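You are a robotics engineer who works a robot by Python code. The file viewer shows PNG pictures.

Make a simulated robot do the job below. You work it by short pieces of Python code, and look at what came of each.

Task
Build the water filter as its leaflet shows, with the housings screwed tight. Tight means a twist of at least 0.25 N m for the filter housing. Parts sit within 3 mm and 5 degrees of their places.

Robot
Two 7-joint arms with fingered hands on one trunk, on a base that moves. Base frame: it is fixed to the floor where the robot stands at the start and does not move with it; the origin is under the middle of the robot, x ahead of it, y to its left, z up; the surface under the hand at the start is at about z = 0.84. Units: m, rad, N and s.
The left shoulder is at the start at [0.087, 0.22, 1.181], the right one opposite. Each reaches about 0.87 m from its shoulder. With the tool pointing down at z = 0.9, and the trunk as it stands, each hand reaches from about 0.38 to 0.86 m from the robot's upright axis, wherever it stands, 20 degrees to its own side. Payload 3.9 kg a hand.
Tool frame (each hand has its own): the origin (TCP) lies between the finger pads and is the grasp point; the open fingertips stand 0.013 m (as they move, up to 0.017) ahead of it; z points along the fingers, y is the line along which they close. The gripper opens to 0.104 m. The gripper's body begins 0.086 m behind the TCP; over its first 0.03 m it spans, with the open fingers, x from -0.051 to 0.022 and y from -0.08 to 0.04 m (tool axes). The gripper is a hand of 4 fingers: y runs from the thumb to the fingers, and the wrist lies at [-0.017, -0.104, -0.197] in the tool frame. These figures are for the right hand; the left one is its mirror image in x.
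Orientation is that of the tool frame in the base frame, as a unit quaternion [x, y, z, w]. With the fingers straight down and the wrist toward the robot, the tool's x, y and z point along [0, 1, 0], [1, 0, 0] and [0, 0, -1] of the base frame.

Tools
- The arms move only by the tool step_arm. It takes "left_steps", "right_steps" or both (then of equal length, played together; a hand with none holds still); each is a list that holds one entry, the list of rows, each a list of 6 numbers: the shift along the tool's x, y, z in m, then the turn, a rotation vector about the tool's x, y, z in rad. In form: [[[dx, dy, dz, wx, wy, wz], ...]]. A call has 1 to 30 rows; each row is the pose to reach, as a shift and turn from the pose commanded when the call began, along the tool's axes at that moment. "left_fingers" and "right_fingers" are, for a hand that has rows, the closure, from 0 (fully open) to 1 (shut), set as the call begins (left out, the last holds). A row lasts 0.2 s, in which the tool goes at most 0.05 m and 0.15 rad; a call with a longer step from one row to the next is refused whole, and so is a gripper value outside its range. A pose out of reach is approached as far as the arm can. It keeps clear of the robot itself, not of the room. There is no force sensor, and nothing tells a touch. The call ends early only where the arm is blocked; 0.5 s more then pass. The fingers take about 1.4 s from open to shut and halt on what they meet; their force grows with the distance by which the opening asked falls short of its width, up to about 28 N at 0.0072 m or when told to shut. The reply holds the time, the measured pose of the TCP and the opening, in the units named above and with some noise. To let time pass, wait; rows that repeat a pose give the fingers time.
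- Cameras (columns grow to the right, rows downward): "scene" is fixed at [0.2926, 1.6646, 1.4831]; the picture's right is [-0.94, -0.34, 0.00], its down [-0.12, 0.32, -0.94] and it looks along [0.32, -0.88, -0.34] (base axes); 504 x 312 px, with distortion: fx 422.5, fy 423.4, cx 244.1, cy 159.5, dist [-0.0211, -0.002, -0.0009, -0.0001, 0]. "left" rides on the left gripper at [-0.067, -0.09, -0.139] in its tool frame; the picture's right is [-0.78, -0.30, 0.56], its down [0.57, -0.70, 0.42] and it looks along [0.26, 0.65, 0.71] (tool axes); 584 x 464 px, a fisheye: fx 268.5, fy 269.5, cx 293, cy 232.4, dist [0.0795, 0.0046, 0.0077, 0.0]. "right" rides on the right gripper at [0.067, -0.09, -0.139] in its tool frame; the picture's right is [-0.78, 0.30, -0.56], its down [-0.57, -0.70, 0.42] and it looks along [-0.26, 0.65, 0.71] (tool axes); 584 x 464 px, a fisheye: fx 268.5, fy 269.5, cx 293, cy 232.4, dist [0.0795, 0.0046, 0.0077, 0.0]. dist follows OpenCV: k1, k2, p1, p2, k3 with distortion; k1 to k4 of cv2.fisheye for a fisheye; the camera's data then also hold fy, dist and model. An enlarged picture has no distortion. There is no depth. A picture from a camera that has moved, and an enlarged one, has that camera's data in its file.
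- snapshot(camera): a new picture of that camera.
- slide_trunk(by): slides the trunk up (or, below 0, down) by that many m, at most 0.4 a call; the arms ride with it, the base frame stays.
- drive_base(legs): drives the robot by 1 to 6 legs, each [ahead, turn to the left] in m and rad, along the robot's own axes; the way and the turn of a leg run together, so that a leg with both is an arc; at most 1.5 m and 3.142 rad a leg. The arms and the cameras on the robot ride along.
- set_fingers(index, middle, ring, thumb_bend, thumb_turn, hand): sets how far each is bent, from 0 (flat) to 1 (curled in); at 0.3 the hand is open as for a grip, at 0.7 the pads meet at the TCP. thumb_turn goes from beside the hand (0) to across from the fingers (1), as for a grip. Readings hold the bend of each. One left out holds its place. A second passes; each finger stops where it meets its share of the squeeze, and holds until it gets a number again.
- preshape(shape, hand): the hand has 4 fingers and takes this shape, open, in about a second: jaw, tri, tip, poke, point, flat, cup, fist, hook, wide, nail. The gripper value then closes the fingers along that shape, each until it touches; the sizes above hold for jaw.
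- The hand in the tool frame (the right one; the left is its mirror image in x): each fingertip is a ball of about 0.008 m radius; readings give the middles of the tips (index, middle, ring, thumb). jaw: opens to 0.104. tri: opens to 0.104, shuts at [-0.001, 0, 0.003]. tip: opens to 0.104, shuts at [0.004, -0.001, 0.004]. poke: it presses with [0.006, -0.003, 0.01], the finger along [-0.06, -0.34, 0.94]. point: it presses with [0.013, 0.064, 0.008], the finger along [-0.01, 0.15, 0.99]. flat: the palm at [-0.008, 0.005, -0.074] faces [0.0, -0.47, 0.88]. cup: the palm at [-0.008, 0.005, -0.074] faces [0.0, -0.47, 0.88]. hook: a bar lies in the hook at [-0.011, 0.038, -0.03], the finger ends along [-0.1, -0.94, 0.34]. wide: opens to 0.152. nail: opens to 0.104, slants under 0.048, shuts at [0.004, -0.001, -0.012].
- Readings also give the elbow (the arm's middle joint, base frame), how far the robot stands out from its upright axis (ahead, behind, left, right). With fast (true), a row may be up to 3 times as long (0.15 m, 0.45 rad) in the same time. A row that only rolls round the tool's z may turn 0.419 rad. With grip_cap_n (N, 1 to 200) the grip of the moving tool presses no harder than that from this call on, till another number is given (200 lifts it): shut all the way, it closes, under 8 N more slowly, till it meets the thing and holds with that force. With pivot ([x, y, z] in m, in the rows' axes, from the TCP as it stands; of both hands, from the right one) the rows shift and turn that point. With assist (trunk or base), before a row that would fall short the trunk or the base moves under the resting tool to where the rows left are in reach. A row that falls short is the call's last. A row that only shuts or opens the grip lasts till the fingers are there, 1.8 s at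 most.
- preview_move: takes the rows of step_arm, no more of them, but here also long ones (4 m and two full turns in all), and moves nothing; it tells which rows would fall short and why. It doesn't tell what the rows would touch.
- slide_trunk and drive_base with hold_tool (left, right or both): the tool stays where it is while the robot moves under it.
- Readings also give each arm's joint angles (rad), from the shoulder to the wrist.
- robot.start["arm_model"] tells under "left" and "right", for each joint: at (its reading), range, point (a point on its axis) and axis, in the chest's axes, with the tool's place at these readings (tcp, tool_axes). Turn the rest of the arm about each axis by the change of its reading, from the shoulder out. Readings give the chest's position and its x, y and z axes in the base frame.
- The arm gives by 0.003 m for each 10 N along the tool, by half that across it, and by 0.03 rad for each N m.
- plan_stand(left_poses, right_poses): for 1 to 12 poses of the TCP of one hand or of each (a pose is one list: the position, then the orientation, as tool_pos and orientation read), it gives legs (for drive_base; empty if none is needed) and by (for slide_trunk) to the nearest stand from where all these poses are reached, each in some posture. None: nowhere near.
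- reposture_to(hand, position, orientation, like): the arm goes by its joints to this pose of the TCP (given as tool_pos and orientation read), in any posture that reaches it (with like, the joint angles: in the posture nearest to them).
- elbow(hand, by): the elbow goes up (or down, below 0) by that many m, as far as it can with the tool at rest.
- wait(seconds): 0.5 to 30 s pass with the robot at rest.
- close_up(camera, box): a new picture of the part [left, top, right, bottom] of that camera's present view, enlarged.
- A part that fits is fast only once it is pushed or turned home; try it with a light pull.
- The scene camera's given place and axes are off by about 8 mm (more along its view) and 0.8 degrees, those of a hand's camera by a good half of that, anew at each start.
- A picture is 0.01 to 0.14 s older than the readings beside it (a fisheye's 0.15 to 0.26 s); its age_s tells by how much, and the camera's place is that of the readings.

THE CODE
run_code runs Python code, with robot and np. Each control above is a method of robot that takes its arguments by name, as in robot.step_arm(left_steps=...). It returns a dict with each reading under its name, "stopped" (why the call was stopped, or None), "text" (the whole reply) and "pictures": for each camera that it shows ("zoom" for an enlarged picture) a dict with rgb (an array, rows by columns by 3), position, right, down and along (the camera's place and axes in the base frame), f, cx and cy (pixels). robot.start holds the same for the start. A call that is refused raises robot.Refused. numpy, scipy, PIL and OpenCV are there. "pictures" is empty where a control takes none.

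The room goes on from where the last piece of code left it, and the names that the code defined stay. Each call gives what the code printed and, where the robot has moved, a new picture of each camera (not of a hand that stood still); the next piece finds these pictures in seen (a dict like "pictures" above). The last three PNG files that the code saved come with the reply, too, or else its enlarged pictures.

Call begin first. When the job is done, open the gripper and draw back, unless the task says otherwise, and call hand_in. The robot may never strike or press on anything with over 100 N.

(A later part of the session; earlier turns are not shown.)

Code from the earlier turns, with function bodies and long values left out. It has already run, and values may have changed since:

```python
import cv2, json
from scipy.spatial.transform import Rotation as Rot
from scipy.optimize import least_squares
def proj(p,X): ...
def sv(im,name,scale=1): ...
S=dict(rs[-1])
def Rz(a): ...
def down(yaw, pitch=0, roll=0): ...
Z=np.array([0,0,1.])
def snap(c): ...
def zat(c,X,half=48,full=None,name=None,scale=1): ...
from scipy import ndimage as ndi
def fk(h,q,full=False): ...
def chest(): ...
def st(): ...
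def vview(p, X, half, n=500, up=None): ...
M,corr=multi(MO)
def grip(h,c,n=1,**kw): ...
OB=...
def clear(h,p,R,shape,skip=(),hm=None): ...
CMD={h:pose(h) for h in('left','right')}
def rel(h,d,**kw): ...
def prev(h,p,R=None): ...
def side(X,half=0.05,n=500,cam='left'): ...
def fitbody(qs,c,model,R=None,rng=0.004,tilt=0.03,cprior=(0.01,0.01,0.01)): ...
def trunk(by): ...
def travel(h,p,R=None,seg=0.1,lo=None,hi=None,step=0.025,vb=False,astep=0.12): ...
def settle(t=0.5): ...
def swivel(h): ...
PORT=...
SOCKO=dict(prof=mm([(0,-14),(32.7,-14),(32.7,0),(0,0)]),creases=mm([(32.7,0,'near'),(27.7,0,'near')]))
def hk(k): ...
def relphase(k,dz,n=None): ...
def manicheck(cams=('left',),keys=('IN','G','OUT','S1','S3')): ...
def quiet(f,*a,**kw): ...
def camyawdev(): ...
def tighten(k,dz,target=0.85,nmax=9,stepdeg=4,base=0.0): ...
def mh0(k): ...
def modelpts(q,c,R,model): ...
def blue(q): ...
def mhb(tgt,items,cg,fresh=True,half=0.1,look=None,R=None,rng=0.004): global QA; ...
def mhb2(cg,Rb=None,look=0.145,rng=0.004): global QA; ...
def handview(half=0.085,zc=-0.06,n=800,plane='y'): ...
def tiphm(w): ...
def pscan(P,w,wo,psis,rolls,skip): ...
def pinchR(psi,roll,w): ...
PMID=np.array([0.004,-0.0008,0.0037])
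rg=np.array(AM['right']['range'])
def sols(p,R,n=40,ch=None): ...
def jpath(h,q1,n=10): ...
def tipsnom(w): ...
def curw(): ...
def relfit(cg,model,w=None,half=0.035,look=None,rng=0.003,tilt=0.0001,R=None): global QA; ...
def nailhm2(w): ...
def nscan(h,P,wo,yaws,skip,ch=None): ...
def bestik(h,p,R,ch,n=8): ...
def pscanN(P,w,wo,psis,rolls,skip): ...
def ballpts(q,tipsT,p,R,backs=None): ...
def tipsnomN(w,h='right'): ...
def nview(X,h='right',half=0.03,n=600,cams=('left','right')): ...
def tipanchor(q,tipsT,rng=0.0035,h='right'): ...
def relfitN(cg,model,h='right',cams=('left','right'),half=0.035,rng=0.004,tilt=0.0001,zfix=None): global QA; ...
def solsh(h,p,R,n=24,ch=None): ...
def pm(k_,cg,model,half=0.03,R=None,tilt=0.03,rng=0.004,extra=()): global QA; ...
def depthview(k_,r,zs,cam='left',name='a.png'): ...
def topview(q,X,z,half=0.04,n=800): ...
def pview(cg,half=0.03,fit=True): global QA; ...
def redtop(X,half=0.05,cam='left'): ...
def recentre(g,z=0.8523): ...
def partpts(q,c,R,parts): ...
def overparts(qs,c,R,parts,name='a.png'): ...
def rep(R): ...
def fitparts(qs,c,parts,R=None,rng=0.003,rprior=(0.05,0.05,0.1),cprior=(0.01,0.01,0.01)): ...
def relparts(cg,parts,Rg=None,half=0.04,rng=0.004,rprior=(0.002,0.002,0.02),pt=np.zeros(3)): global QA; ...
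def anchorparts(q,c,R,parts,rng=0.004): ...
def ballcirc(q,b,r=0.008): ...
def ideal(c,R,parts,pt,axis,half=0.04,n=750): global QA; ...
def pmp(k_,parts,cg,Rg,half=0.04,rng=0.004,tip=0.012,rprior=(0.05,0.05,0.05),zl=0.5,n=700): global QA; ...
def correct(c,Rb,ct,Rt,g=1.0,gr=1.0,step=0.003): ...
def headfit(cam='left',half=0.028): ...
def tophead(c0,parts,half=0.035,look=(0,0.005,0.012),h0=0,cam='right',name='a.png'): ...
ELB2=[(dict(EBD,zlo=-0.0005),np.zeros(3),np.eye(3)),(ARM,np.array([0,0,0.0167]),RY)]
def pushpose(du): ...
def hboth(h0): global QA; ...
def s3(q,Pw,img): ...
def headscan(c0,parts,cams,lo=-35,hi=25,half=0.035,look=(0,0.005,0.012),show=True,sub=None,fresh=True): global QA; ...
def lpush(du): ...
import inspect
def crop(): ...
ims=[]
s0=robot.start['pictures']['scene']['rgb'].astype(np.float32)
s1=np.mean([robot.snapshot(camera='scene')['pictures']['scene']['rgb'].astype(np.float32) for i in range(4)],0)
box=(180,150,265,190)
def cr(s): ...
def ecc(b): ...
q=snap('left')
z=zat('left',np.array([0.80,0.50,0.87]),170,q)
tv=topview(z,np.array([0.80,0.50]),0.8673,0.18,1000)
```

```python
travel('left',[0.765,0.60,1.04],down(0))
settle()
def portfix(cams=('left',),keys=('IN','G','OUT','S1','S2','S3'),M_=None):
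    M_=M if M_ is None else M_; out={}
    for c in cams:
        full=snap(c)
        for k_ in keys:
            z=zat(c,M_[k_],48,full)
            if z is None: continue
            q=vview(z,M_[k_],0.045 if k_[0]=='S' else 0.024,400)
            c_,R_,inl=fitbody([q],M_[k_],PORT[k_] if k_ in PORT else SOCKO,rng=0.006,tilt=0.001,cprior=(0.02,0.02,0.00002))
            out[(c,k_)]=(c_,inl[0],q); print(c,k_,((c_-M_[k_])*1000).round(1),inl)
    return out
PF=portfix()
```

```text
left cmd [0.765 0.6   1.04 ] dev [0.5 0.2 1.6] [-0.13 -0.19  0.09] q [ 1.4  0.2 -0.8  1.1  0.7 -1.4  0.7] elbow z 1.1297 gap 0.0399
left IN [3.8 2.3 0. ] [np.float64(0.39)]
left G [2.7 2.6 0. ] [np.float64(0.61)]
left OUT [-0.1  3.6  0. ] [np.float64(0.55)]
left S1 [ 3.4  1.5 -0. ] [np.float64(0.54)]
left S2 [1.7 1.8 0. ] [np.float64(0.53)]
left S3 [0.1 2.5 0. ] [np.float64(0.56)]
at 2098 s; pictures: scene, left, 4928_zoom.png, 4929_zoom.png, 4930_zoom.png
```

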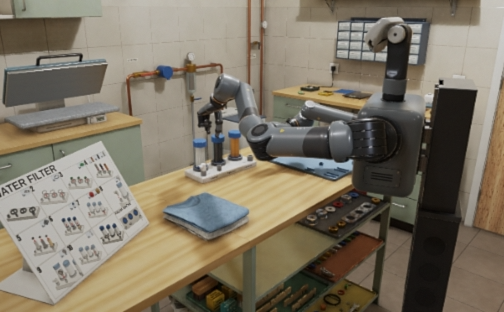

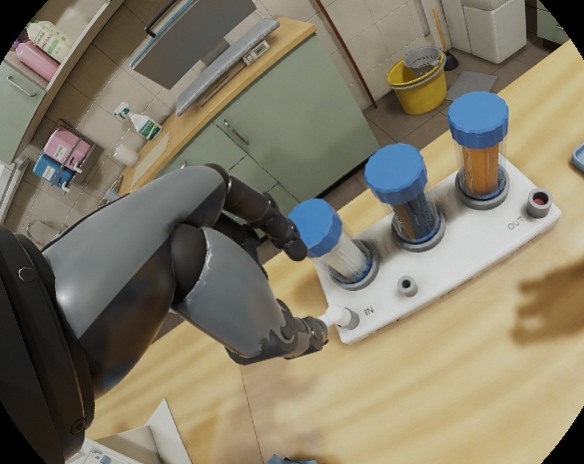

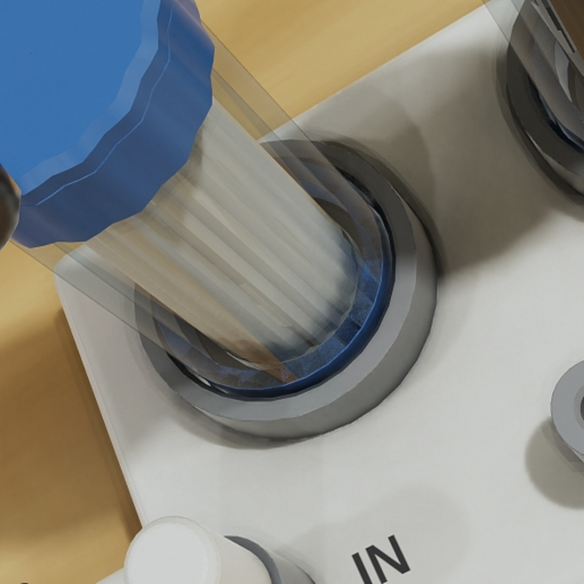

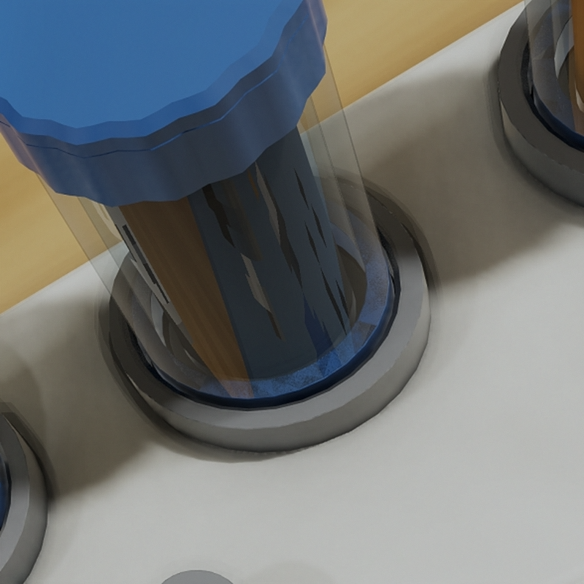

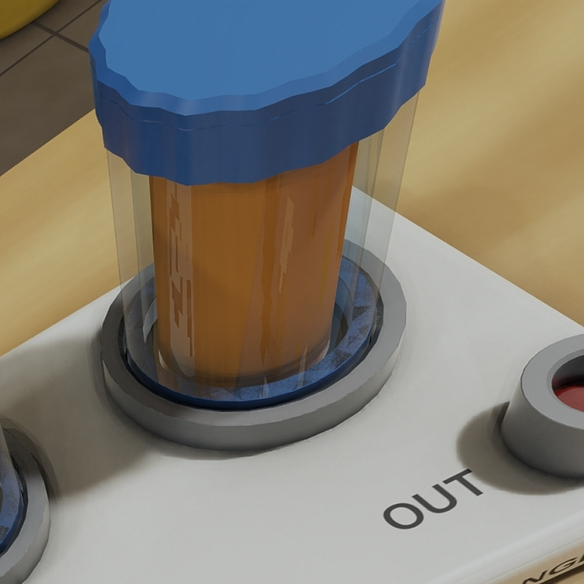

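```python
M_old={k:v.copy() for k,v in M.items()}
piv=M_old['OUT'].copy(); Rm=Rz(-0.92)
for k_ in M: M[k_]=piv+Rm@(M_old[k_]-piv)+np.array([0,0.0008,0])
MY=-3.1; cI=M['IN']+np.array([0,0,0.0006])
print({k:v.round(4) for k,v in M.items()})
print(OB)
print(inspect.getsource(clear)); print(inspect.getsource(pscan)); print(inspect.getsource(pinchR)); print(PMID)
```

```text
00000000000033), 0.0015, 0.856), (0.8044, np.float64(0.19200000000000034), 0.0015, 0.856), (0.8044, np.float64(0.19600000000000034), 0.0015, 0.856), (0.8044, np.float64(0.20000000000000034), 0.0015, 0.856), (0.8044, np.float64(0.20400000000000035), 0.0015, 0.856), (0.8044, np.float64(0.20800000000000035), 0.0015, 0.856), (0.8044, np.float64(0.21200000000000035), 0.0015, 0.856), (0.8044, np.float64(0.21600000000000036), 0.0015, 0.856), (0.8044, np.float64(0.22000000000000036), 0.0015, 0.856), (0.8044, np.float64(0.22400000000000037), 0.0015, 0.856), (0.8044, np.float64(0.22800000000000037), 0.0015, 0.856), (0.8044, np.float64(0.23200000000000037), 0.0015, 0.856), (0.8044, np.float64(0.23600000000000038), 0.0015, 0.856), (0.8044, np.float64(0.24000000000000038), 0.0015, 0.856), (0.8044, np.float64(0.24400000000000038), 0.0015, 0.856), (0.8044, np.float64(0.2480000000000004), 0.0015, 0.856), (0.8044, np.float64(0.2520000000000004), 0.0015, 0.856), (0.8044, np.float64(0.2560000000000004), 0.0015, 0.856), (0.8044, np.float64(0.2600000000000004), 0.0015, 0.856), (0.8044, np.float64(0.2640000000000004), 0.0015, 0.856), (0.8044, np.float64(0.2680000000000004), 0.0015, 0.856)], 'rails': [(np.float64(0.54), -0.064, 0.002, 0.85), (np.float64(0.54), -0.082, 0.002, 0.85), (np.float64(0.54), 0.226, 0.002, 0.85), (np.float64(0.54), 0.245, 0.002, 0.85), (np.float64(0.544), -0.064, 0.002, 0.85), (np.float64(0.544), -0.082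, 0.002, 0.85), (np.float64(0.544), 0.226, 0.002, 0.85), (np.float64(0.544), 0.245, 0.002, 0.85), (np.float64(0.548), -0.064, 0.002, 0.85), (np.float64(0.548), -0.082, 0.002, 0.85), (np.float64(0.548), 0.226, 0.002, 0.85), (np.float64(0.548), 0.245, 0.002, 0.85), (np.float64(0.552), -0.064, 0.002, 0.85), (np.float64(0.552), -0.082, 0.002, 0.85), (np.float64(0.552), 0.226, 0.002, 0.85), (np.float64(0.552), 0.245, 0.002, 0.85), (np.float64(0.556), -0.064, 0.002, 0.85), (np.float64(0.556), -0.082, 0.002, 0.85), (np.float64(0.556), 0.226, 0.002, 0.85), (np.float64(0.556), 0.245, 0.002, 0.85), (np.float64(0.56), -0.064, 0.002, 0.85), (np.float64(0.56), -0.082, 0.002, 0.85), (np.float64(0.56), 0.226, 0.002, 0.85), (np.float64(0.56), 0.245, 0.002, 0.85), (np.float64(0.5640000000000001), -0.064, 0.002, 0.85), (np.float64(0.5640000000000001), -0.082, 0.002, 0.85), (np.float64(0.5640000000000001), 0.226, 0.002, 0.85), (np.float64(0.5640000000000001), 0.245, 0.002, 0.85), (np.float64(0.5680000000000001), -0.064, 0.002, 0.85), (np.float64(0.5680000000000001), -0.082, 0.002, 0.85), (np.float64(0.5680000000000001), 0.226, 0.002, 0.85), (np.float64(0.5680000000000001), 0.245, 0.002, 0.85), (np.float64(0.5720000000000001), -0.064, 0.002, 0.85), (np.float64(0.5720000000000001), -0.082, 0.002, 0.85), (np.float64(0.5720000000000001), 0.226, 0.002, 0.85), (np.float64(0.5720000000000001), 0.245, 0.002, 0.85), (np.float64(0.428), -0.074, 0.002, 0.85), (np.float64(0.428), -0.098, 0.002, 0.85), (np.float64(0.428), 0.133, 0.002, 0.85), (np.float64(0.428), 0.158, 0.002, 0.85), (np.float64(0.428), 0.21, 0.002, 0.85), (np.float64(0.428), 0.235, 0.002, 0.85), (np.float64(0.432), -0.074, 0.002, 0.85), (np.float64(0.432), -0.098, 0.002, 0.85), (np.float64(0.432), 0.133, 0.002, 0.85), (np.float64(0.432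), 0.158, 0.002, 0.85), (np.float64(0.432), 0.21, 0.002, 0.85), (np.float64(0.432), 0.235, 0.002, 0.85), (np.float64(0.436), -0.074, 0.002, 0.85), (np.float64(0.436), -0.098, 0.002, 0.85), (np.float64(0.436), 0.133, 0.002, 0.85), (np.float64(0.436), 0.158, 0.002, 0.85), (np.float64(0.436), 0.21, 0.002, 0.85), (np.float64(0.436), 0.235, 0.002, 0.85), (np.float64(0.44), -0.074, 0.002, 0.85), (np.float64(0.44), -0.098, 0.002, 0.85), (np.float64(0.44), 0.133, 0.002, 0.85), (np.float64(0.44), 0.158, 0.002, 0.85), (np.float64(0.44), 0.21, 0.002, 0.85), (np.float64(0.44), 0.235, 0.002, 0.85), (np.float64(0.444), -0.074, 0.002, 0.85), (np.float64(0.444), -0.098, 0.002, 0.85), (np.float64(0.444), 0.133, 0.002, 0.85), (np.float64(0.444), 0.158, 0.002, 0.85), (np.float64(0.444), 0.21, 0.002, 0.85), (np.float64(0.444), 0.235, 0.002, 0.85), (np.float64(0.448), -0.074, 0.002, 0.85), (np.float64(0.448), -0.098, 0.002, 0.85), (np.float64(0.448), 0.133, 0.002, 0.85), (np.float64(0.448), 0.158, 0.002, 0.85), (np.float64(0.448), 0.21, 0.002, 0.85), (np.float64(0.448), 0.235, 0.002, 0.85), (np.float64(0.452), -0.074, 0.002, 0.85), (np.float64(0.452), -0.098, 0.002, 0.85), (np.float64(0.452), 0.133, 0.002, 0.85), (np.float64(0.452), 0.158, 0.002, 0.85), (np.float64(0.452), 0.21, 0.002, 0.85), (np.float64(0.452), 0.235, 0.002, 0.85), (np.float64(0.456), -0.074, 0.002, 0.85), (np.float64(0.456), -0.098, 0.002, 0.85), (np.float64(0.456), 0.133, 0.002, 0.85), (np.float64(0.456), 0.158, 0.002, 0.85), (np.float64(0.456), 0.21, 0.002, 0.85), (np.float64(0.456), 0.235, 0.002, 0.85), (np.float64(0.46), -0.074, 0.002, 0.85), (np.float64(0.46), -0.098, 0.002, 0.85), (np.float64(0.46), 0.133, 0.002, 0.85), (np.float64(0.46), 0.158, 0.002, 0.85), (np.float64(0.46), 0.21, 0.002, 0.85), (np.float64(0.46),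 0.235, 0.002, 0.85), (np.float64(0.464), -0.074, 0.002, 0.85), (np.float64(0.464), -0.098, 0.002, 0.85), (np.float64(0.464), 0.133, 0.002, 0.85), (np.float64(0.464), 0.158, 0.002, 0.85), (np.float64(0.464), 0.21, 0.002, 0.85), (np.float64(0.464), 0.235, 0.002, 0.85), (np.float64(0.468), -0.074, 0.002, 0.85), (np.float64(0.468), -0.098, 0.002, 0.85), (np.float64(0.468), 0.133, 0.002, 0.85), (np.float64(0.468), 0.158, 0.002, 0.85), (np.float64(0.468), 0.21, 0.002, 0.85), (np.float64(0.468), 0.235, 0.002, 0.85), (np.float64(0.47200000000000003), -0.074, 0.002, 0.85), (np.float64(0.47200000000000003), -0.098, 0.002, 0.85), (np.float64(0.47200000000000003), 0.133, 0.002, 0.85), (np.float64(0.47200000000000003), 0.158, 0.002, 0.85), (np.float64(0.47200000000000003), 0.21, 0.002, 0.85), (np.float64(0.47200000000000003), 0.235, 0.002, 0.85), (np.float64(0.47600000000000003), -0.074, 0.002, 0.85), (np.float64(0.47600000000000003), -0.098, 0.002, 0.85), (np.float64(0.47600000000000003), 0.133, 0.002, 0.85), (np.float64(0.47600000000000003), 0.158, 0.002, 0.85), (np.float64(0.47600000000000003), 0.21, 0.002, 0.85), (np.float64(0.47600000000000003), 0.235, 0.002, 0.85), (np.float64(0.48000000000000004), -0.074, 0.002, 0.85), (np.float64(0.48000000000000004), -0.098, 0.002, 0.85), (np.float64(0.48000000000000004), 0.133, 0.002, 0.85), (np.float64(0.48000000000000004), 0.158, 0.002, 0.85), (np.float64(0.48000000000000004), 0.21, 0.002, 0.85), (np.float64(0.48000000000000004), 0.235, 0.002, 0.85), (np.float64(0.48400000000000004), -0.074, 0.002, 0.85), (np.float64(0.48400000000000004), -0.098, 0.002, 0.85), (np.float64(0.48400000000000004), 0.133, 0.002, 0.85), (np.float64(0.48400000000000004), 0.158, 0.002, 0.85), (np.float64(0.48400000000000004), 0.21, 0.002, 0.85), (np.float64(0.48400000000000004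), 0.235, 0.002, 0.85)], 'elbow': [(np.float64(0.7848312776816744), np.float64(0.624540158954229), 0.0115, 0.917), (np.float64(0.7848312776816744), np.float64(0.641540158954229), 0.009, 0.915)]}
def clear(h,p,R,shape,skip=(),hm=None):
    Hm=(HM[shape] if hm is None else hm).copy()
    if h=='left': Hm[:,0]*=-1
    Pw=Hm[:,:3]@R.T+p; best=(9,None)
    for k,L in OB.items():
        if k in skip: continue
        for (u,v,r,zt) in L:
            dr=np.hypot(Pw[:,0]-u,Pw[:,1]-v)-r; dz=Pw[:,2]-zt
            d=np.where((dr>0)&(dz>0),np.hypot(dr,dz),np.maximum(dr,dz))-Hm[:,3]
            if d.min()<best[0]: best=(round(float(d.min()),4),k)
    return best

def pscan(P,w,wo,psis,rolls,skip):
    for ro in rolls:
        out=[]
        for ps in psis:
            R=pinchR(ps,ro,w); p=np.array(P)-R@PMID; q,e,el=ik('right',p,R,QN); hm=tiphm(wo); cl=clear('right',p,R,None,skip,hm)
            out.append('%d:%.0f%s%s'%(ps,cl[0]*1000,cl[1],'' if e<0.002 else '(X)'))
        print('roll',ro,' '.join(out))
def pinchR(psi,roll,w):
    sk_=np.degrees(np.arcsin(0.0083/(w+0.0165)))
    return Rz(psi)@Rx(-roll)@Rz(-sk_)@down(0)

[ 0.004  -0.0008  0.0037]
at 2098 s; pictures: none, as the robot has not moved
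```

```python
R_=down(20); cam=np.array([-0.067,-0.09,-0.139]); p_=np.array([0.775,0.635,1.15])-R_@cam
print(p_, prev('left',p_,R_)[:200])
```

```text
[0.8367 0.7287 1.011 ] left hand would fall short: row 3 (row 3: the arm is stretched; short by 0.019 m and 0.035 rad; no clear posture reaches the last pose from here; it does with the base 0.1 m ahead and 0.0 to the left;
at 2098 s; pictures: scene
```

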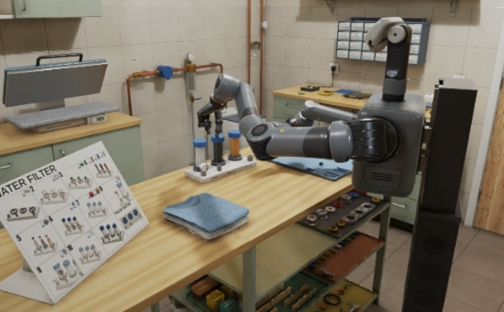

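```python
print({k:(v if len(v)<4 else len(v)) for k,v in OB.items()})
R_=down(25,5)
print(prev('left',[0.79,0.71,1.03],R_)[:100]); print(prev('left',[0.80,0.715,0.96],R_)[:100])
```

```text
{'gauge': [(0.559, 0.009, 0.011, 0.901), (0.559, -0.009, 0.011, 0.901)], 'faucet': 6, 'S1': [(np.float64(0.8451212466351836), np.float64(0.589109756099495), 0.033, 0.8813), (np.float64(0.8451212466351836), np.float64(0.589109756099495), 0.028, 0.992)], 'S2': [(np.float64(0.8415161871728454), np.float64(0.49428830946355284), 0.033, 0.8813), (np.float64(0.8415161871728454), np.float64(0.49428830946355284), 0.028, 0.992)], 'S3': [(np.float64(0.8377687263297169), np.float64(0.3993318161870568), 0.033, 0.8813), (np.float64(0.8377687263297169), np.float64(0.3993318161870568), 0.028, 0.992)], 'IN': [(np.float64(0.7848312776816744), np.float64(0.624540158954229), 0.0115, 0.889)], 'G': [(np.float64(0.7815065349575238), np.float64(0.5442879600267067), 0.0095, 0.889)], 'OUT': [(np.float64(0.7746416742913265), np.float64(0.36873081206199576), 0.013, 0.889)], 'rim': 217, 'rails': 126, 'elbow': [(np.float64(0.7848312776816744), np.float64(0.624540158954229), 0.0115, 0.917), (np.float64(0.7848312776816744), np.float64(0.641540158954229), 0.009, 0.915)]}
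every row is in reach
left fingertips at the last pose, as now bent (base frame): [[1.036, 0.328, 1.
every row is in reach
left fingertips at the last pose, as now bent (base frame): [[1.047, 0.329, 0.
at 2098 s; pictures: scene
```

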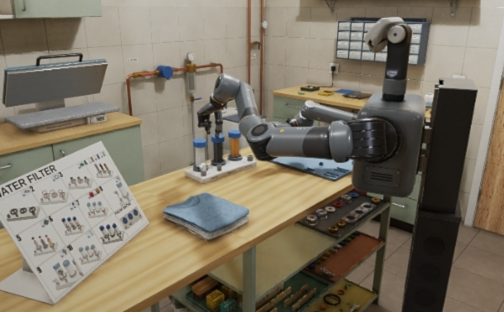

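```python
def updOB():
    for k_ in ('S1','S2','S3'): OB[k_]=[(M[k_][0],M[k_][1],0.033,0.8813),(M[k_][0],M[k_][1],0.028,0.992)]
    for k_,r_ in (('IN',0.0115),('G',0.0095),('OUT',0.013)): OB[k_]=[(M[k_][0],M[k_][1],r_,0.889)]
    OB['elbow']=[(M['IN'][0],M['IN'][1],0.0115,0.917),(M['IN'][0]+0.001,M['IN'][1]+0.017,0.009,0.915)]
updOB()
travel('left',[0.79,0.71,1.03],R_)
travel('left',[0.80,0.715,0.965],R_)
settle()
q=side(cI+[0,0.005,0.012],0.05,1000,'left')
tv=topview(q,cI+[0,0.005,0],cI[2]+0.0167,0.035,900)
sv(tv,'b.png')
print(tophead(cI,ELB2,h0=-2,cam='left'))
```

```text
left cmd [0.79 0.71 1.03] dev [-0.5  0.4 -0.8] [ 0.25  0.09 -0.11] q [ 1.3  0.2 -0.8  1.   0.5 -1.4  1. ] elbow z 1.1235 gap 0.0399
left cmd [0.8   0.715 0.965] dev [0.  0.8 0.8] [ 0.26  0.09 -0.27] q [ 1.3  0.2 -0.9  0.9  0.5 -1.2  1. ] elbow z 1.1 gap 0.0399
[0.7874 0.6253 0.8896] heading -1.6 tilt [-0.  -0.1] [0.48] [0.7371 0.6163 1.0911]
-1.601367776864724
at 2102 s; pictures: scene, left, b.png, a.png
```

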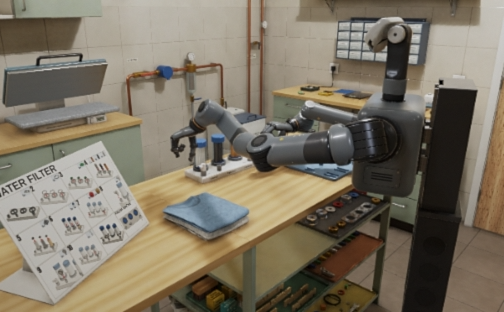

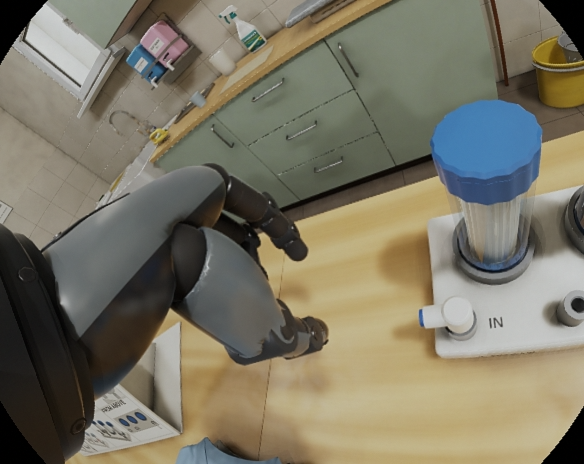

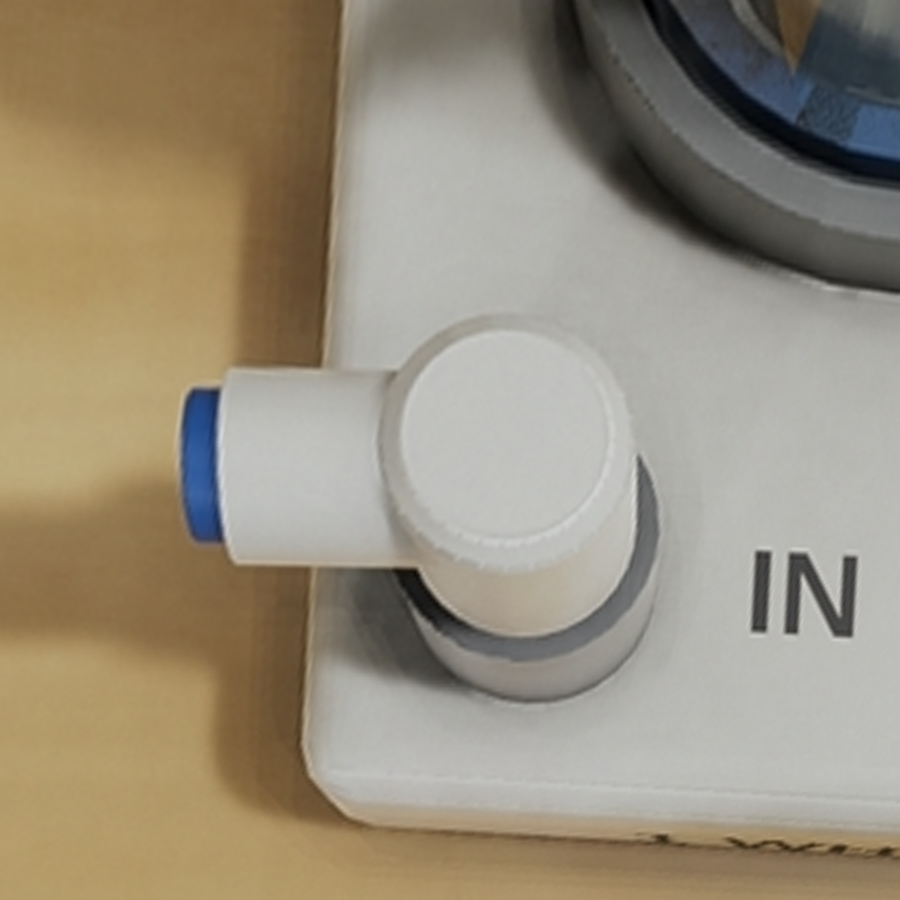

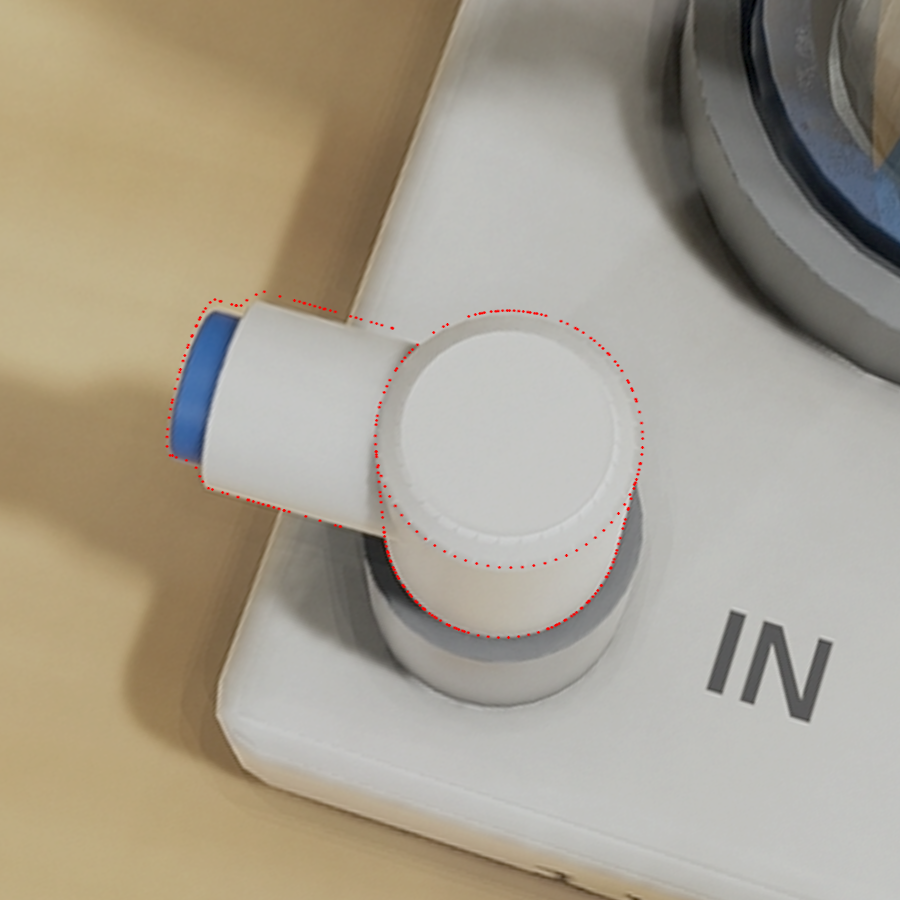

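```python
Pg=np.array([0.559,0.0,0.885]); PGp=M['G']+[0,0,0.029]
print('tray'); pscan(Pg,0.037,0.05,[80,90,100,-90],[0,20,30,45,60,-30,-45],('gauge',))
print('G'); pscan(PGp,0.037,0.05,[80,90,100,-90],[0,20,30,45,60,-30,-45],('gauge',))
```

```text
tray
roll 0 80:36rails 90:36rails 100:36rails -90:37rails
roll 20 80:36rails 90:35rails 100:36rails -90:37rails
roll 30 80:36rails 90:35rails 100:36rails -90:37rails
roll 45 80:36rails 90:35rails 100:35rails -90:38rails
roll 60 80:35rails 90:25rails 100:18rails -90:22faucet
roll -30 80:36rails 90:36rails 100:36rails -90:36rails
roll -45 80:36rails(X) 90:36rails(X) 100:36rails(X) -90:36rails
G
roll 0 80:-6S1 90:-9S1 100:-7S1 -90:12S1(X)
roll 20 80:2S1 90:3S1 100:6S1 -90:-14S1(X)
roll 30 80:9S1 90:11S1 100:15S1 -90:-25S1(X)
roll 45 80:20S1 90:24S1 100:19S2 -90:-38S1(X)
roll 60 80:21elbow 90:24elbow 100:19S2 -90:-40S1(X)
roll -30 80:-22S2(X) 90:-23S1(X) 100:-32S1(X) -90:22elbow
roll -45 80:-28S2(X) 90:-29S2(X) 100:-36S1(X) -90:22elbow
at 2102 s; pictures: none, as the robot has not moved
```

```python
np.set_printoptions(linewidth=200,suppress=True)
cp,cR=chest()
for lean in (35,45):
  R=pinchR(90,lean,0.037)
  for dz in (0.0,0.17):
    for nm,P in (('tray',Pg),('G',PGp)):
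        s=sols(P-R@PMID,R,16,ch=(cp+[0,0,dz],cR))
        print(lean,dz,nm,len(s))
        if len(s):
            s=s[np.argsort(-s[:,-1])]
            print(s[:4].round(2))
print(S['right_joint angles']); print(rg)
```

```text
35 0.0 tray 11
[[-0.77  0.85  0.77  1.5  -1.09  1.26  0.92  0.13  0.02  1.04  0.38]
 [ 2.3   1.4   2.25  1.82  1.22  1.31 -0.5   0.39  0.1   1.33  0.31]
 [-0.92  0.93  0.89  1.84  2.08 -1.13 -1.92  0.12  0.01  1.09  0.23]
 [ 1.83  1.1   2.37  1.85  1.55  1.67 -0.57  0.47  0.16  1.28  0.2 ]]
35 0.0 G 9
[[ 0.55  0.55 -0.39  1.71  0.65 -1.04 -0.65  0.42  0.22  0.97  0.8 ]
 [ 0.68  0.78 -0.44  1.43 -2.08  0.85  2.24  0.45  0.18  1.03  0.76]
 [ 0.96  1.05 -0.96  1.42 -1.81  0.58  2.41  0.48  0.16  1.11  0.59]
 [ 1.69  1.11 -2.16  1.58 -0.18 -0.08  1.38  0.49  0.2   1.25  0.41]]
35 0.17 tray 9
[[ 0.28  1.75 -1.74  1.52  0.94  0.96 -0.48  0.32  0.01  1.36  0.81]
 [ 0.53  1.74 -2.03  1.53  0.99  0.99 -0.51  0.34  0.02  1.36  0.54]
 [-0.7   1.05  0.09  1.22 -0.53  0.92  0.35  0.17  0.01  1.23  0.45]
 [-0.75  1.4  -0.3   1.35  0.18  0.8  -0.03  0.22 -0.01  1.3   0.4 ]]
35 0.17 G 9
[[ 0.75  0.82 -1.2   1.39  0.44 -0.31  0.02  0.46  0.19  1.2   1.13]
 [ 0.72  0.8  -1.14  1.39  0.48 -0.34 -0.07  0.45  0.19  1.19  1.12]
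 [ 1.05  0.87 -1.61  1.14 -0.98  0.01  1.78  0.49  0.21  1.26  0.95]
 [ 0.56  0.61 -0.57  1.1  -1.97  0.5   1.93  0.43  0.21  1.15  0.89]]
45 0.0 tray 12
[[-0.55  0.57  0.96  1.53 -1.35  1.43  0.83  0.14  0.07  0.97  0.58]
 [ 0.42  2.23 -1.81  1.89  0.88  1.04 -0.49  0.27  0.03  1.31  0.33]
 [-0.    2.24 -1.47  1.91  1.03  1.12 -0.56  0.3   0.05  1.32  0.33]
 [-0.88  0.82  0.71  1.55 -0.88  1.1   0.67  0.1   0.02  1.06  0.28]]
45 0.0 G 9
[[ 1.14  1.17 -1.5   1.76  0.21 -0.41  0.51  0.48  0.15  1.15  0.75]
 [ 0.95  1.12 -1.24  1.78  0.35 -0.49  0.22  0.47  0.14  1.12  0.73]
 [ 0.53  0.72 -0.58  1.78  0.49 -0.8  -0.47  0.42  0.18  0.99  0.73]
 [ 0.91  1.1  -1.19  1.78  0.38 -0.51  0.17  0.47  0.14  1.11  0.73]]
45 0.17 tray 10
[[-0.28  1.68 -1.13  1.52  0.97  0.99 -0.66  0.29 -0.    1.34  0.88]
 [ 0.17  1.71 -1.67  1.54  1.09  1.06 -0.72  0.32  0.01  1.35  0.85]
 [-0.32  1.67 -1.08  1.51  0.95  0.98 -0.65  0.29 -0.    1.34  0.83]
 [ 0.28  1.71 -1.79  1.54  1.11  1.08 -0.73  0.33  0.01  1.35  0.77]]
45 0.17 G 9
[[ 0.75  0.83 -1.29  1.28 -0.44 -0.21  0.81  0.45  0.19  1.2   1.23]
 [ 0.52  0.68 -0.92  1.38  0.1  -0.32 -0.06  0.41  0.19  1.14  1.08]
 [ 0.48  0.63 -0.83  1.39  0.18 -0.36 -0.23  0.4   0.2   1.13  1.03]
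 [ 0.96  0.88 -1.57  1.22 -0.84 -0.21  1.46  0.48  0.2   1.24  0.99]]
[-0.087, 1.065, 0.162, 1.918, 2.175, -0.808, -1.054]
[[-1.1519  2.9671]
 [-0.4014  2.5656]
 [-2.5656  2.5656]
 [ 0.0349  2.5133]
 [-2.8623  2.8623]
 [-2.0071  2.0071]
 [-3.002   3.002 ]]
at 2102 s; pictures: none, as the robot has not moved
```

```python
R=pinchR(90,42,0.037)
def swv(q,ch,h='right'):
    cp,cR=ch; pts=fk(h,q,True)[2]; s_,e_,w_=[cR@pts[i]+cp for i in(1,3,5)]
    a=(w_-s_)/np.linalg.norm(w_-s_); r=(e_-s_)-a*((e_-s_)@a); dn=-Z+a*a[2]; dn/=np.linalg.norm(dn); out=np.cross(a,Z); out/=np.linalg.norm(out)
    return np.degrees(np.arctan2(r@out,r@dn))
def ikswv(p,R,q0,sw,ch,h='right'):
    cp,cR=ch; pc=cR.T@(np.array(p)-cp); Rc=cR.T@R
    def f(q):
        a,b=fk(h,q); return np.r_[a-pc,0.3*Rot.from_matrix(b@Rc.T).as_rotvec(),0.001*(swv(q,ch)-sw)]
    s=least_squares(f,q0,max_nfev=80); return s.x,np.linalg.norm(f(s.x)),cR@fk(h,s.x,True)[2][3]+cp
for dz in (0.09,0.17):
  ch=(cp+[0,0,dz],cR)
  for sw in (25,45,65):
    q=np.array([-0.7,0.7,0.7,1.4,2.0,-1.2,-2.2]); print('dz',dz,'sw',sw)
    for P in (Pg,Pg+[0,0,0.08],[0.6,0.25,1.0],[0.68,0.45,0.98],PGp+[0,0,0.03],PGp):
        q,e,el=ikswv(np.array(P)-R@PMID,R,q,sw,ch); print('  ',q.round(2),round(e,3),el.round(2),np.minimum(q-rg[:,0],rg[:,1]-q).min().round(2))
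```

```text
dz 0.09 sw 25
   [-0.28  0.33  1.08  1.76  1.42 -1.64 -2.11] 0.0 [0.18 0.14 1.  ] 0.37
   [-0.29  0.4   1.15  1.91  1.5  -1.71 -1.91] 0.0 [0.18 0.12 1.01] 0.29
   [-0.36  0.26  0.51  2.48  1.06 -1.35 -1.4 ] 0.0 [0.16 0.17 0.99] 0.04
   [ 0.    0.43 -0.17  2.2   0.48 -1.07 -0.89] 0.0 [0.28 0.18 0.99] 0.31
   [ 0.4   0.37 -0.33  1.66  0.44 -0.88 -0.83] 0.0 [0.37 0.25 1.02] 0.77
   [ 0.37  0.36 -0.35  1.61  0.44 -0.8  -0.85] 0.0 [0.37 0.25 1.01] 0.76
dz 0.09 sw 45
   [-0.5   0.48  0.91  1.76  1.64 -1.4  -2.1 ] 0.0 [0.14 0.1  1.04] 0.6
   [-0.53  0.54  1.02  1.9   1.71 -1.46 -1.92] 0.0 [0.13 0.08 1.05] 0.55
   [-0.54  0.55  0.47  2.47  1.17 -1.06 -1.27] 0.0 [0.14 0.09 1.04] 0.04
   [ 0.02  0.75 -0.3   2.21  0.51 -0.88 -0.61] 0.0 [0.31 0.11 1.04] 0.3
   [ 0.47  0.63 -0.57  1.68  0.49 -0.74 -0.55] 0.0 [0.41 0.2  1.05] 0.84
   [ 0.45  0.61 -0.59  1.62  0.46 -0.67 -0.55] 0.0 [0.4  0.2  1.05] 0.9
dz 0.09 sw 65
   [-0.69  0.67  0.77  1.74  1.88 -1.18 -2.15] 0.0 [0.12 0.05 1.09] 0.46
   [-0.76  0.72  0.92  1.87  1.93 -1.22 -1.98] 0.0 [0.11 0.04 1.11] 0.39
   [-0.72  0.85  0.46  2.47  1.26 -0.77 -1.16] 0.0 [0.14 0.03 1.12] 0.05
   [ 0.11  1.07 -0.48  2.21  0.45 -0.69 -0.27] 0.0 [0.34 0.06 1.11] 0.31
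   [ 0.62  0.86 -0.86  1.68  0.46 -0.58 -0.21] 0.0 [0.44 0.16 1.11] 0.83
   [ 0.61  0.83 -0.9   1.62  0.4  -0.52 -0.18] 0.0 [0.44 0.17 1.1 ] 0.9
dz 0.17 sw 25
   [-0.25  0.31  1.03  1.55  1.37 -1.56 -2.31] 0.0 [0.19 0.15 1.07] 0.45
   [-0.28  0.33  1.08  1.76  1.42 -1.64 -2.11] 0.0 [0.18 0.14 1.08] 0.37
   [-0.44  0.19  0.42  2.34  1.02 -1.2  -1.59] 0.0 [0.13 0.18 1.07] 0.17
   [-0.08  0.4  -0.23  2.06  0.45 -0.85 -0.97] 0.0 [0.25 0.18 1.06] 0.46
   [ 0.35  0.34 -0.38  1.5   0.43 -0.68 -0.88] 0.0 [0.36 0.25 1.09] 0.74
   [ 0.35  0.32 -0.4   1.42  0.44 -0.6  -0.9 ] 0.0 [0.36 0.25 1.08] 0.73
dz 0.17 sw 45
   [-0.43  0.46  0.83  1.55  1.61 -1.35 -2.29] 0.0 [0.15 0.11 1.1 ] 0.66
   [-0.5   0.48  0.91  1.76  1.64 -1.4  -2.1 ] 0.0 [0.14 0.1  1.12] 0.6
   [-0.58  0.49  0.32  2.34  1.13 -0.93 -1.45] 0.0 [0.12 0.1  1.12] 0.17
   [-0.03  0.71 -0.4   2.05  0.41 -0.68 -0.63] 0.0 [0.29 0.11 1.11] 0.46
   [ 0.44  0.57 -0.64  1.5   0.42 -0.54 -0.54] 0.0 [0.39 0.21 1.12] 0.97
   [ 0.43  0.54 -0.68  1.41  0.39 -0.47 -0.54] 0.0 [0.39 0.21 1.11] 0.94
dz 0.17 sw 65
   [-0.58  0.64  0.65  1.53  1.87 -1.15 -2.33] 0.0 [0.14 0.06 1.15] 0.57
   [-0.69  0.67  0.77  1.74  1.88 -1.18 -2.15] 0.0 [0.12 0.05 1.17] 0.46
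   [-0.69  0.8   0.26  2.34  1.19 -0.64 -1.31] 0.0 [0.13 0.04 1.18] 0.18
   [ 0.09  1.   -0.63  2.03  0.24 -0.52 -0.19] 0.0 [0.33 0.07 1.17] 0.48
   [ 0.59  0.77 -0.96  1.48  0.28 -0.4  -0.1 ] 0.0 [0.43 0.18 1.17] 1.03
   [ 0.58  0.73 -1.    1.38  0.19 -0.33 -0.03] 0.0 [0.43 0.19 1.16] 1.13
at 2102 s; pictures: none, as the robot has not moved
```

```python
travel('left',[0.76,0.72,1.03],down(15,10))
travel('left',[0.60,0.62,1.0],down(-55,42))
grip('left',0.85,1)
trunk(0.17)
RG=pinchR(90,42,0.037)
print(swivel('right'),swivel('left'))
travel('right',[0.66,0.20,1.08],Rot.from_rotvec(0.5*Rot.from_matrix(RG@CMD['right'][1].T).as_rotvec()).as_matrix()@CMD['right'][1],lo=35,hi=60,vb=True)
travel('right',[0.56,0.02,1.0],RG,lo=35,hi=60,vb=True)
```

```text
left cmd [0.76 0.72 1.03] dev [-0.5  2.   2. ] [ 0.06 -0.16  0.12] q [ 1.2  0.4 -0.8  1.4  0.5 -1.3  0.9] elbow z 1.0905 gap 0.0399
left cmd [0.6  0.62 1.  ] dev [-0.2  1.3 -0.3] [0.05 0.04 0.05] q [ 0.7  0.9 -0.6  2.   1.8 -0.6 -0.6] elbow z 1.0352 gap 0.0399
left (array([1.1558, 1.4536, 0.3   ]), array([0.2228, 0.2576, 0.0113]))
right (array([ 0.7555, -0.7984,  1.    ]), array([-0.0124,  0.0057, -0.0281]))
chest 1.1656 1.333
(np.float64(66.74281964238483), np.float64(0.21649179549355946)) (np.float64(64.25709819328702), np.float64(0.22444429901836388))
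[0.2572 0.0578 1.151 ] [-0.215, 0.834, 0.44, 1.95, 1.897, -1.101, -1.134] (0.2129, 'faucet')
[0.2231 0.0446 1.1595] [-0.349, 0.838, 0.578, 1.915, 1.864, -1.171, -1.367] (0.2416, 'gauge')
right cmd [0.66 0.2  1.08] dev [ 0.2 -2.5  0.9] [-0.13  0.03  0.18] q [-0.3  0.8  0.6  1.9  1.9 -1.2 -1.4] elbow z 1.1595 gap 0.0461
[0.1786 0.0481 1.1582] [-0.494, 0.754, 0.689, 1.943, 1.838, -1.206, -1.562] (0.2307, 'gauge')
[0.1386 0.0554 1.1562] [-0.607, 0.674, 0.77, 1.929, 1.817, -1.215, -1.784] (0.2207, 'gauge')
[0.1073 0.0663 1.1556] [-0.672, 0.59, 0.84, 1.874, 1.798, -1.234, -2.03] (0.2236, 'gauge')
right cmd [0.56 0.02 1.  ] dev [-1.6  0.1  0.2] [ 0.18 -0.05  0.01] q [-0.7  0.6  0.8  1.9  1.8 -1.2 -2. ] elbow z 1.1556 gap 0.0461
at 2118 s; pictures: scene, right, left
```

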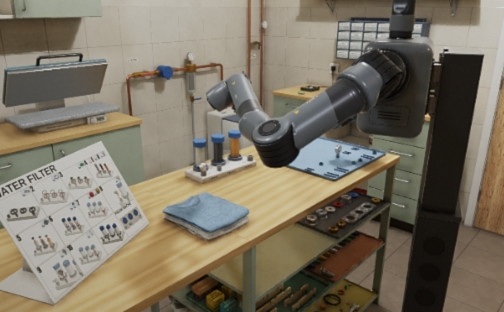

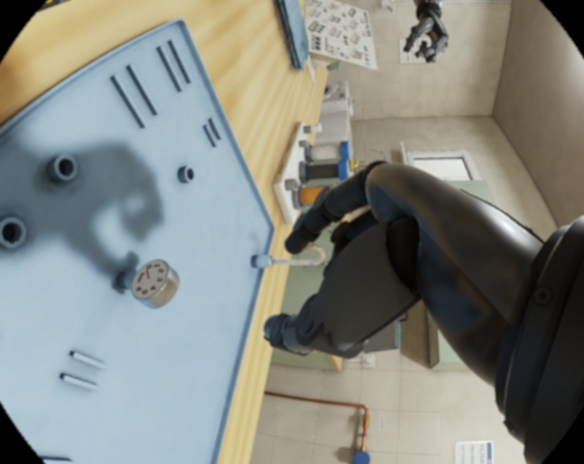

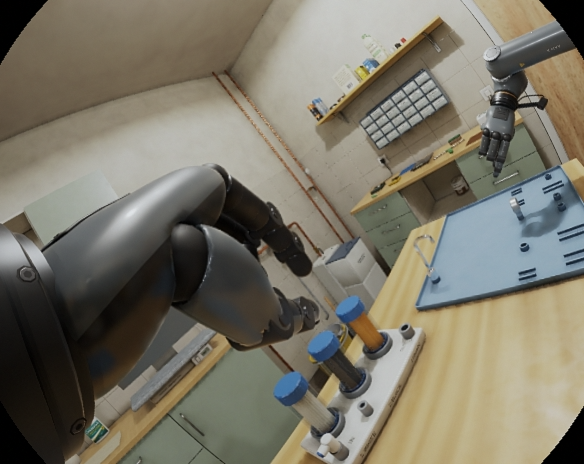

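```python
travel('left',[0.56,0.45,1.04],down(-68,45))
travel('left',[0.55,0.27,0.95],down(-75,45),vb=True)
travel('right',[0.53,0.0,0.935],RG,lo=35,hi=60)
settle()
a=side(Pg-[0,0,0.008],0.04,800,'right'); b=side(Pg-[0,0,0.008],0.04,800,'left'); sv(np.hstack([a['rgb'],b['rgb']]),'a.png'); print(a['position'],b['position'])
```

```text
left cmd [0.56 0.45 1.04] dev [ 0.6  0.8 -0.5] [ 0.21 -0.02  0.05] q [ 0.5  0.3 -0.8  1.8  1.6 -0.7 -1. ] elbow z 1.0941 gap 0.015
[0.1997 0.777  1.089 ] [0.48, 0.208, -0.846, 1.642, 1.557, -0.651, -1.042] (0.2605, 'elbow')
[0.2186 0.7372 1.093 ] [0.538, 0.079, -0.937, 1.457, 1.623, -0.586, -1.155] (0.253, 'G')
[0.2469 0.694  1.1104] [0.621, -0.091, -0.983, 1.176, 1.799, -0.571, -1.377] (0.2026, 'rim')
left cmd [0.55 0.27 0.95] dev [0.3 0.2 0.1] [0.2  0.05 0.06] q [ 0.6 -0.1 -1.   1.2  1.8 -0.6 -1.4] elbow z 1.1104 gap 0.015
right cmd [0.53  0.    0.935] dev [ 0.7 -0.7  0.7] [ 0.18 -0.05  0.01] q [-0.7  0.5  0.8  1.7  1.8 -1.2 -2.2] elbow z 1.1451 gap 0.0461
[ 0.3795 -0.079   0.985 ] [0.4506 0.4048 0.9845]
at 2127 s; pictures: scene, right, left, a.png
```

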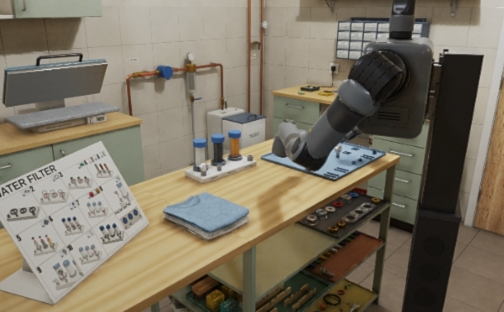

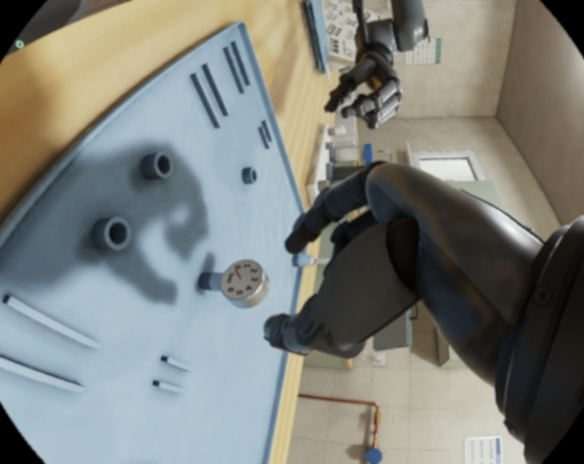

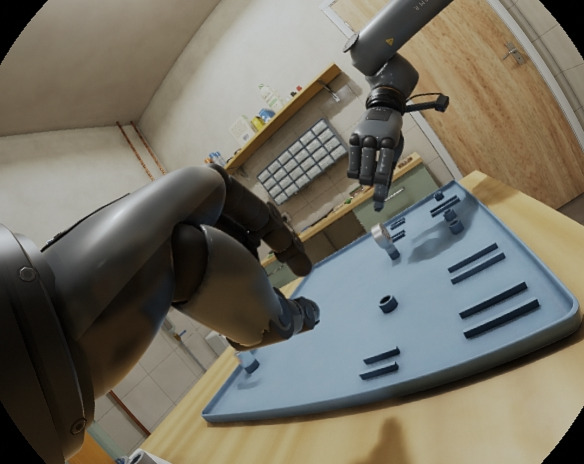

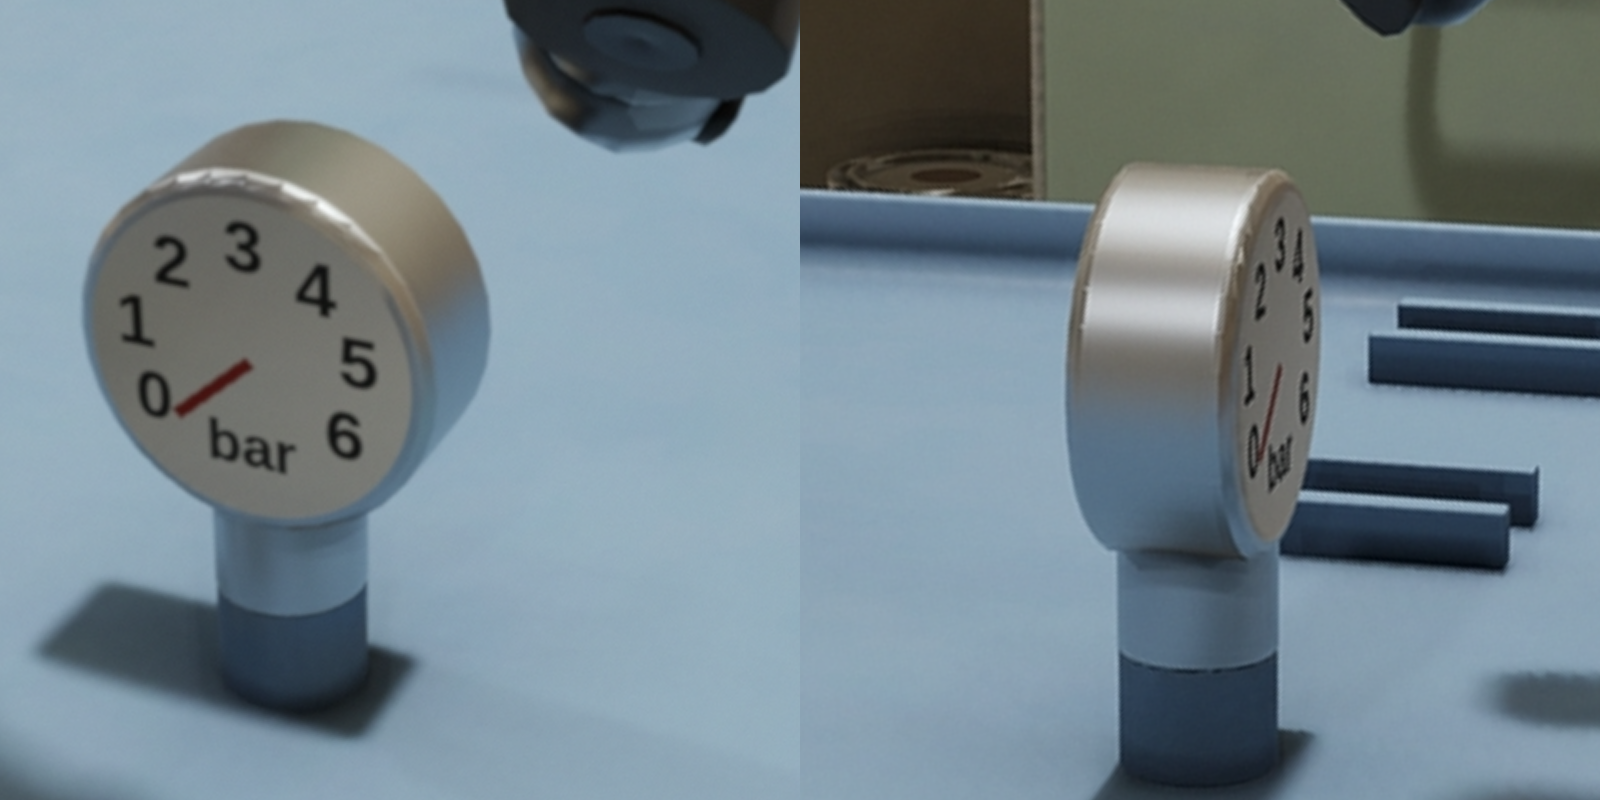

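```python
def gaugemodel(Rd=0.019,Td=0.0165,zc=0.0295,ch=0.0012,uo=0.0,rn=0.008,stem=False):
    neck={'prof':[(0,-0.012),(0.003,-0.012),(0.00405,-0.011),(0.00405,0),(rn,0),(rn,0.0095),(0,0.0095)],'creases':[(rn,0.0,'near')],'zlo':(-0.013 if stem else -0.0005),'excl':(0.0085,1.0)}
    dial={'prof':[(0,-Td/2),(Rd-ch,-Td/2),(Rd,-Td/2+ch),(Rd,Td/2-ch),(Rd-ch,Td/2),(0,Td/2)],'creases':[(Rd-0.0022,Td/2,'all')][:0]}
    Rp=np.array([[0,0,-1.],[0,1,0],[1,0,0]])
    return [(neck,np.zeros(3),np.eye(3)),(dial,np.array([uo,0,zc]),Rp)]
GA=gaugemodel()
cG0=np.array([0.559,0.0,0.8558])
qs=[side(Pg-[0,0,0.008],0.04,800,c_) for c_ in('right','left')]
c,Rb,inl=fitparts(qs,cG0,GA,None,0.006,(0.002,0.002,0.05)); print(c,rep(Rb),inl); overparts(qs,c,Rb,GA)
```

```text
[ 0.5604 -0.0043  0.8498] heading -1.1 tilt [-0. -0.] [0.08 0.58]
at 2127 s; pictures: a.png
```

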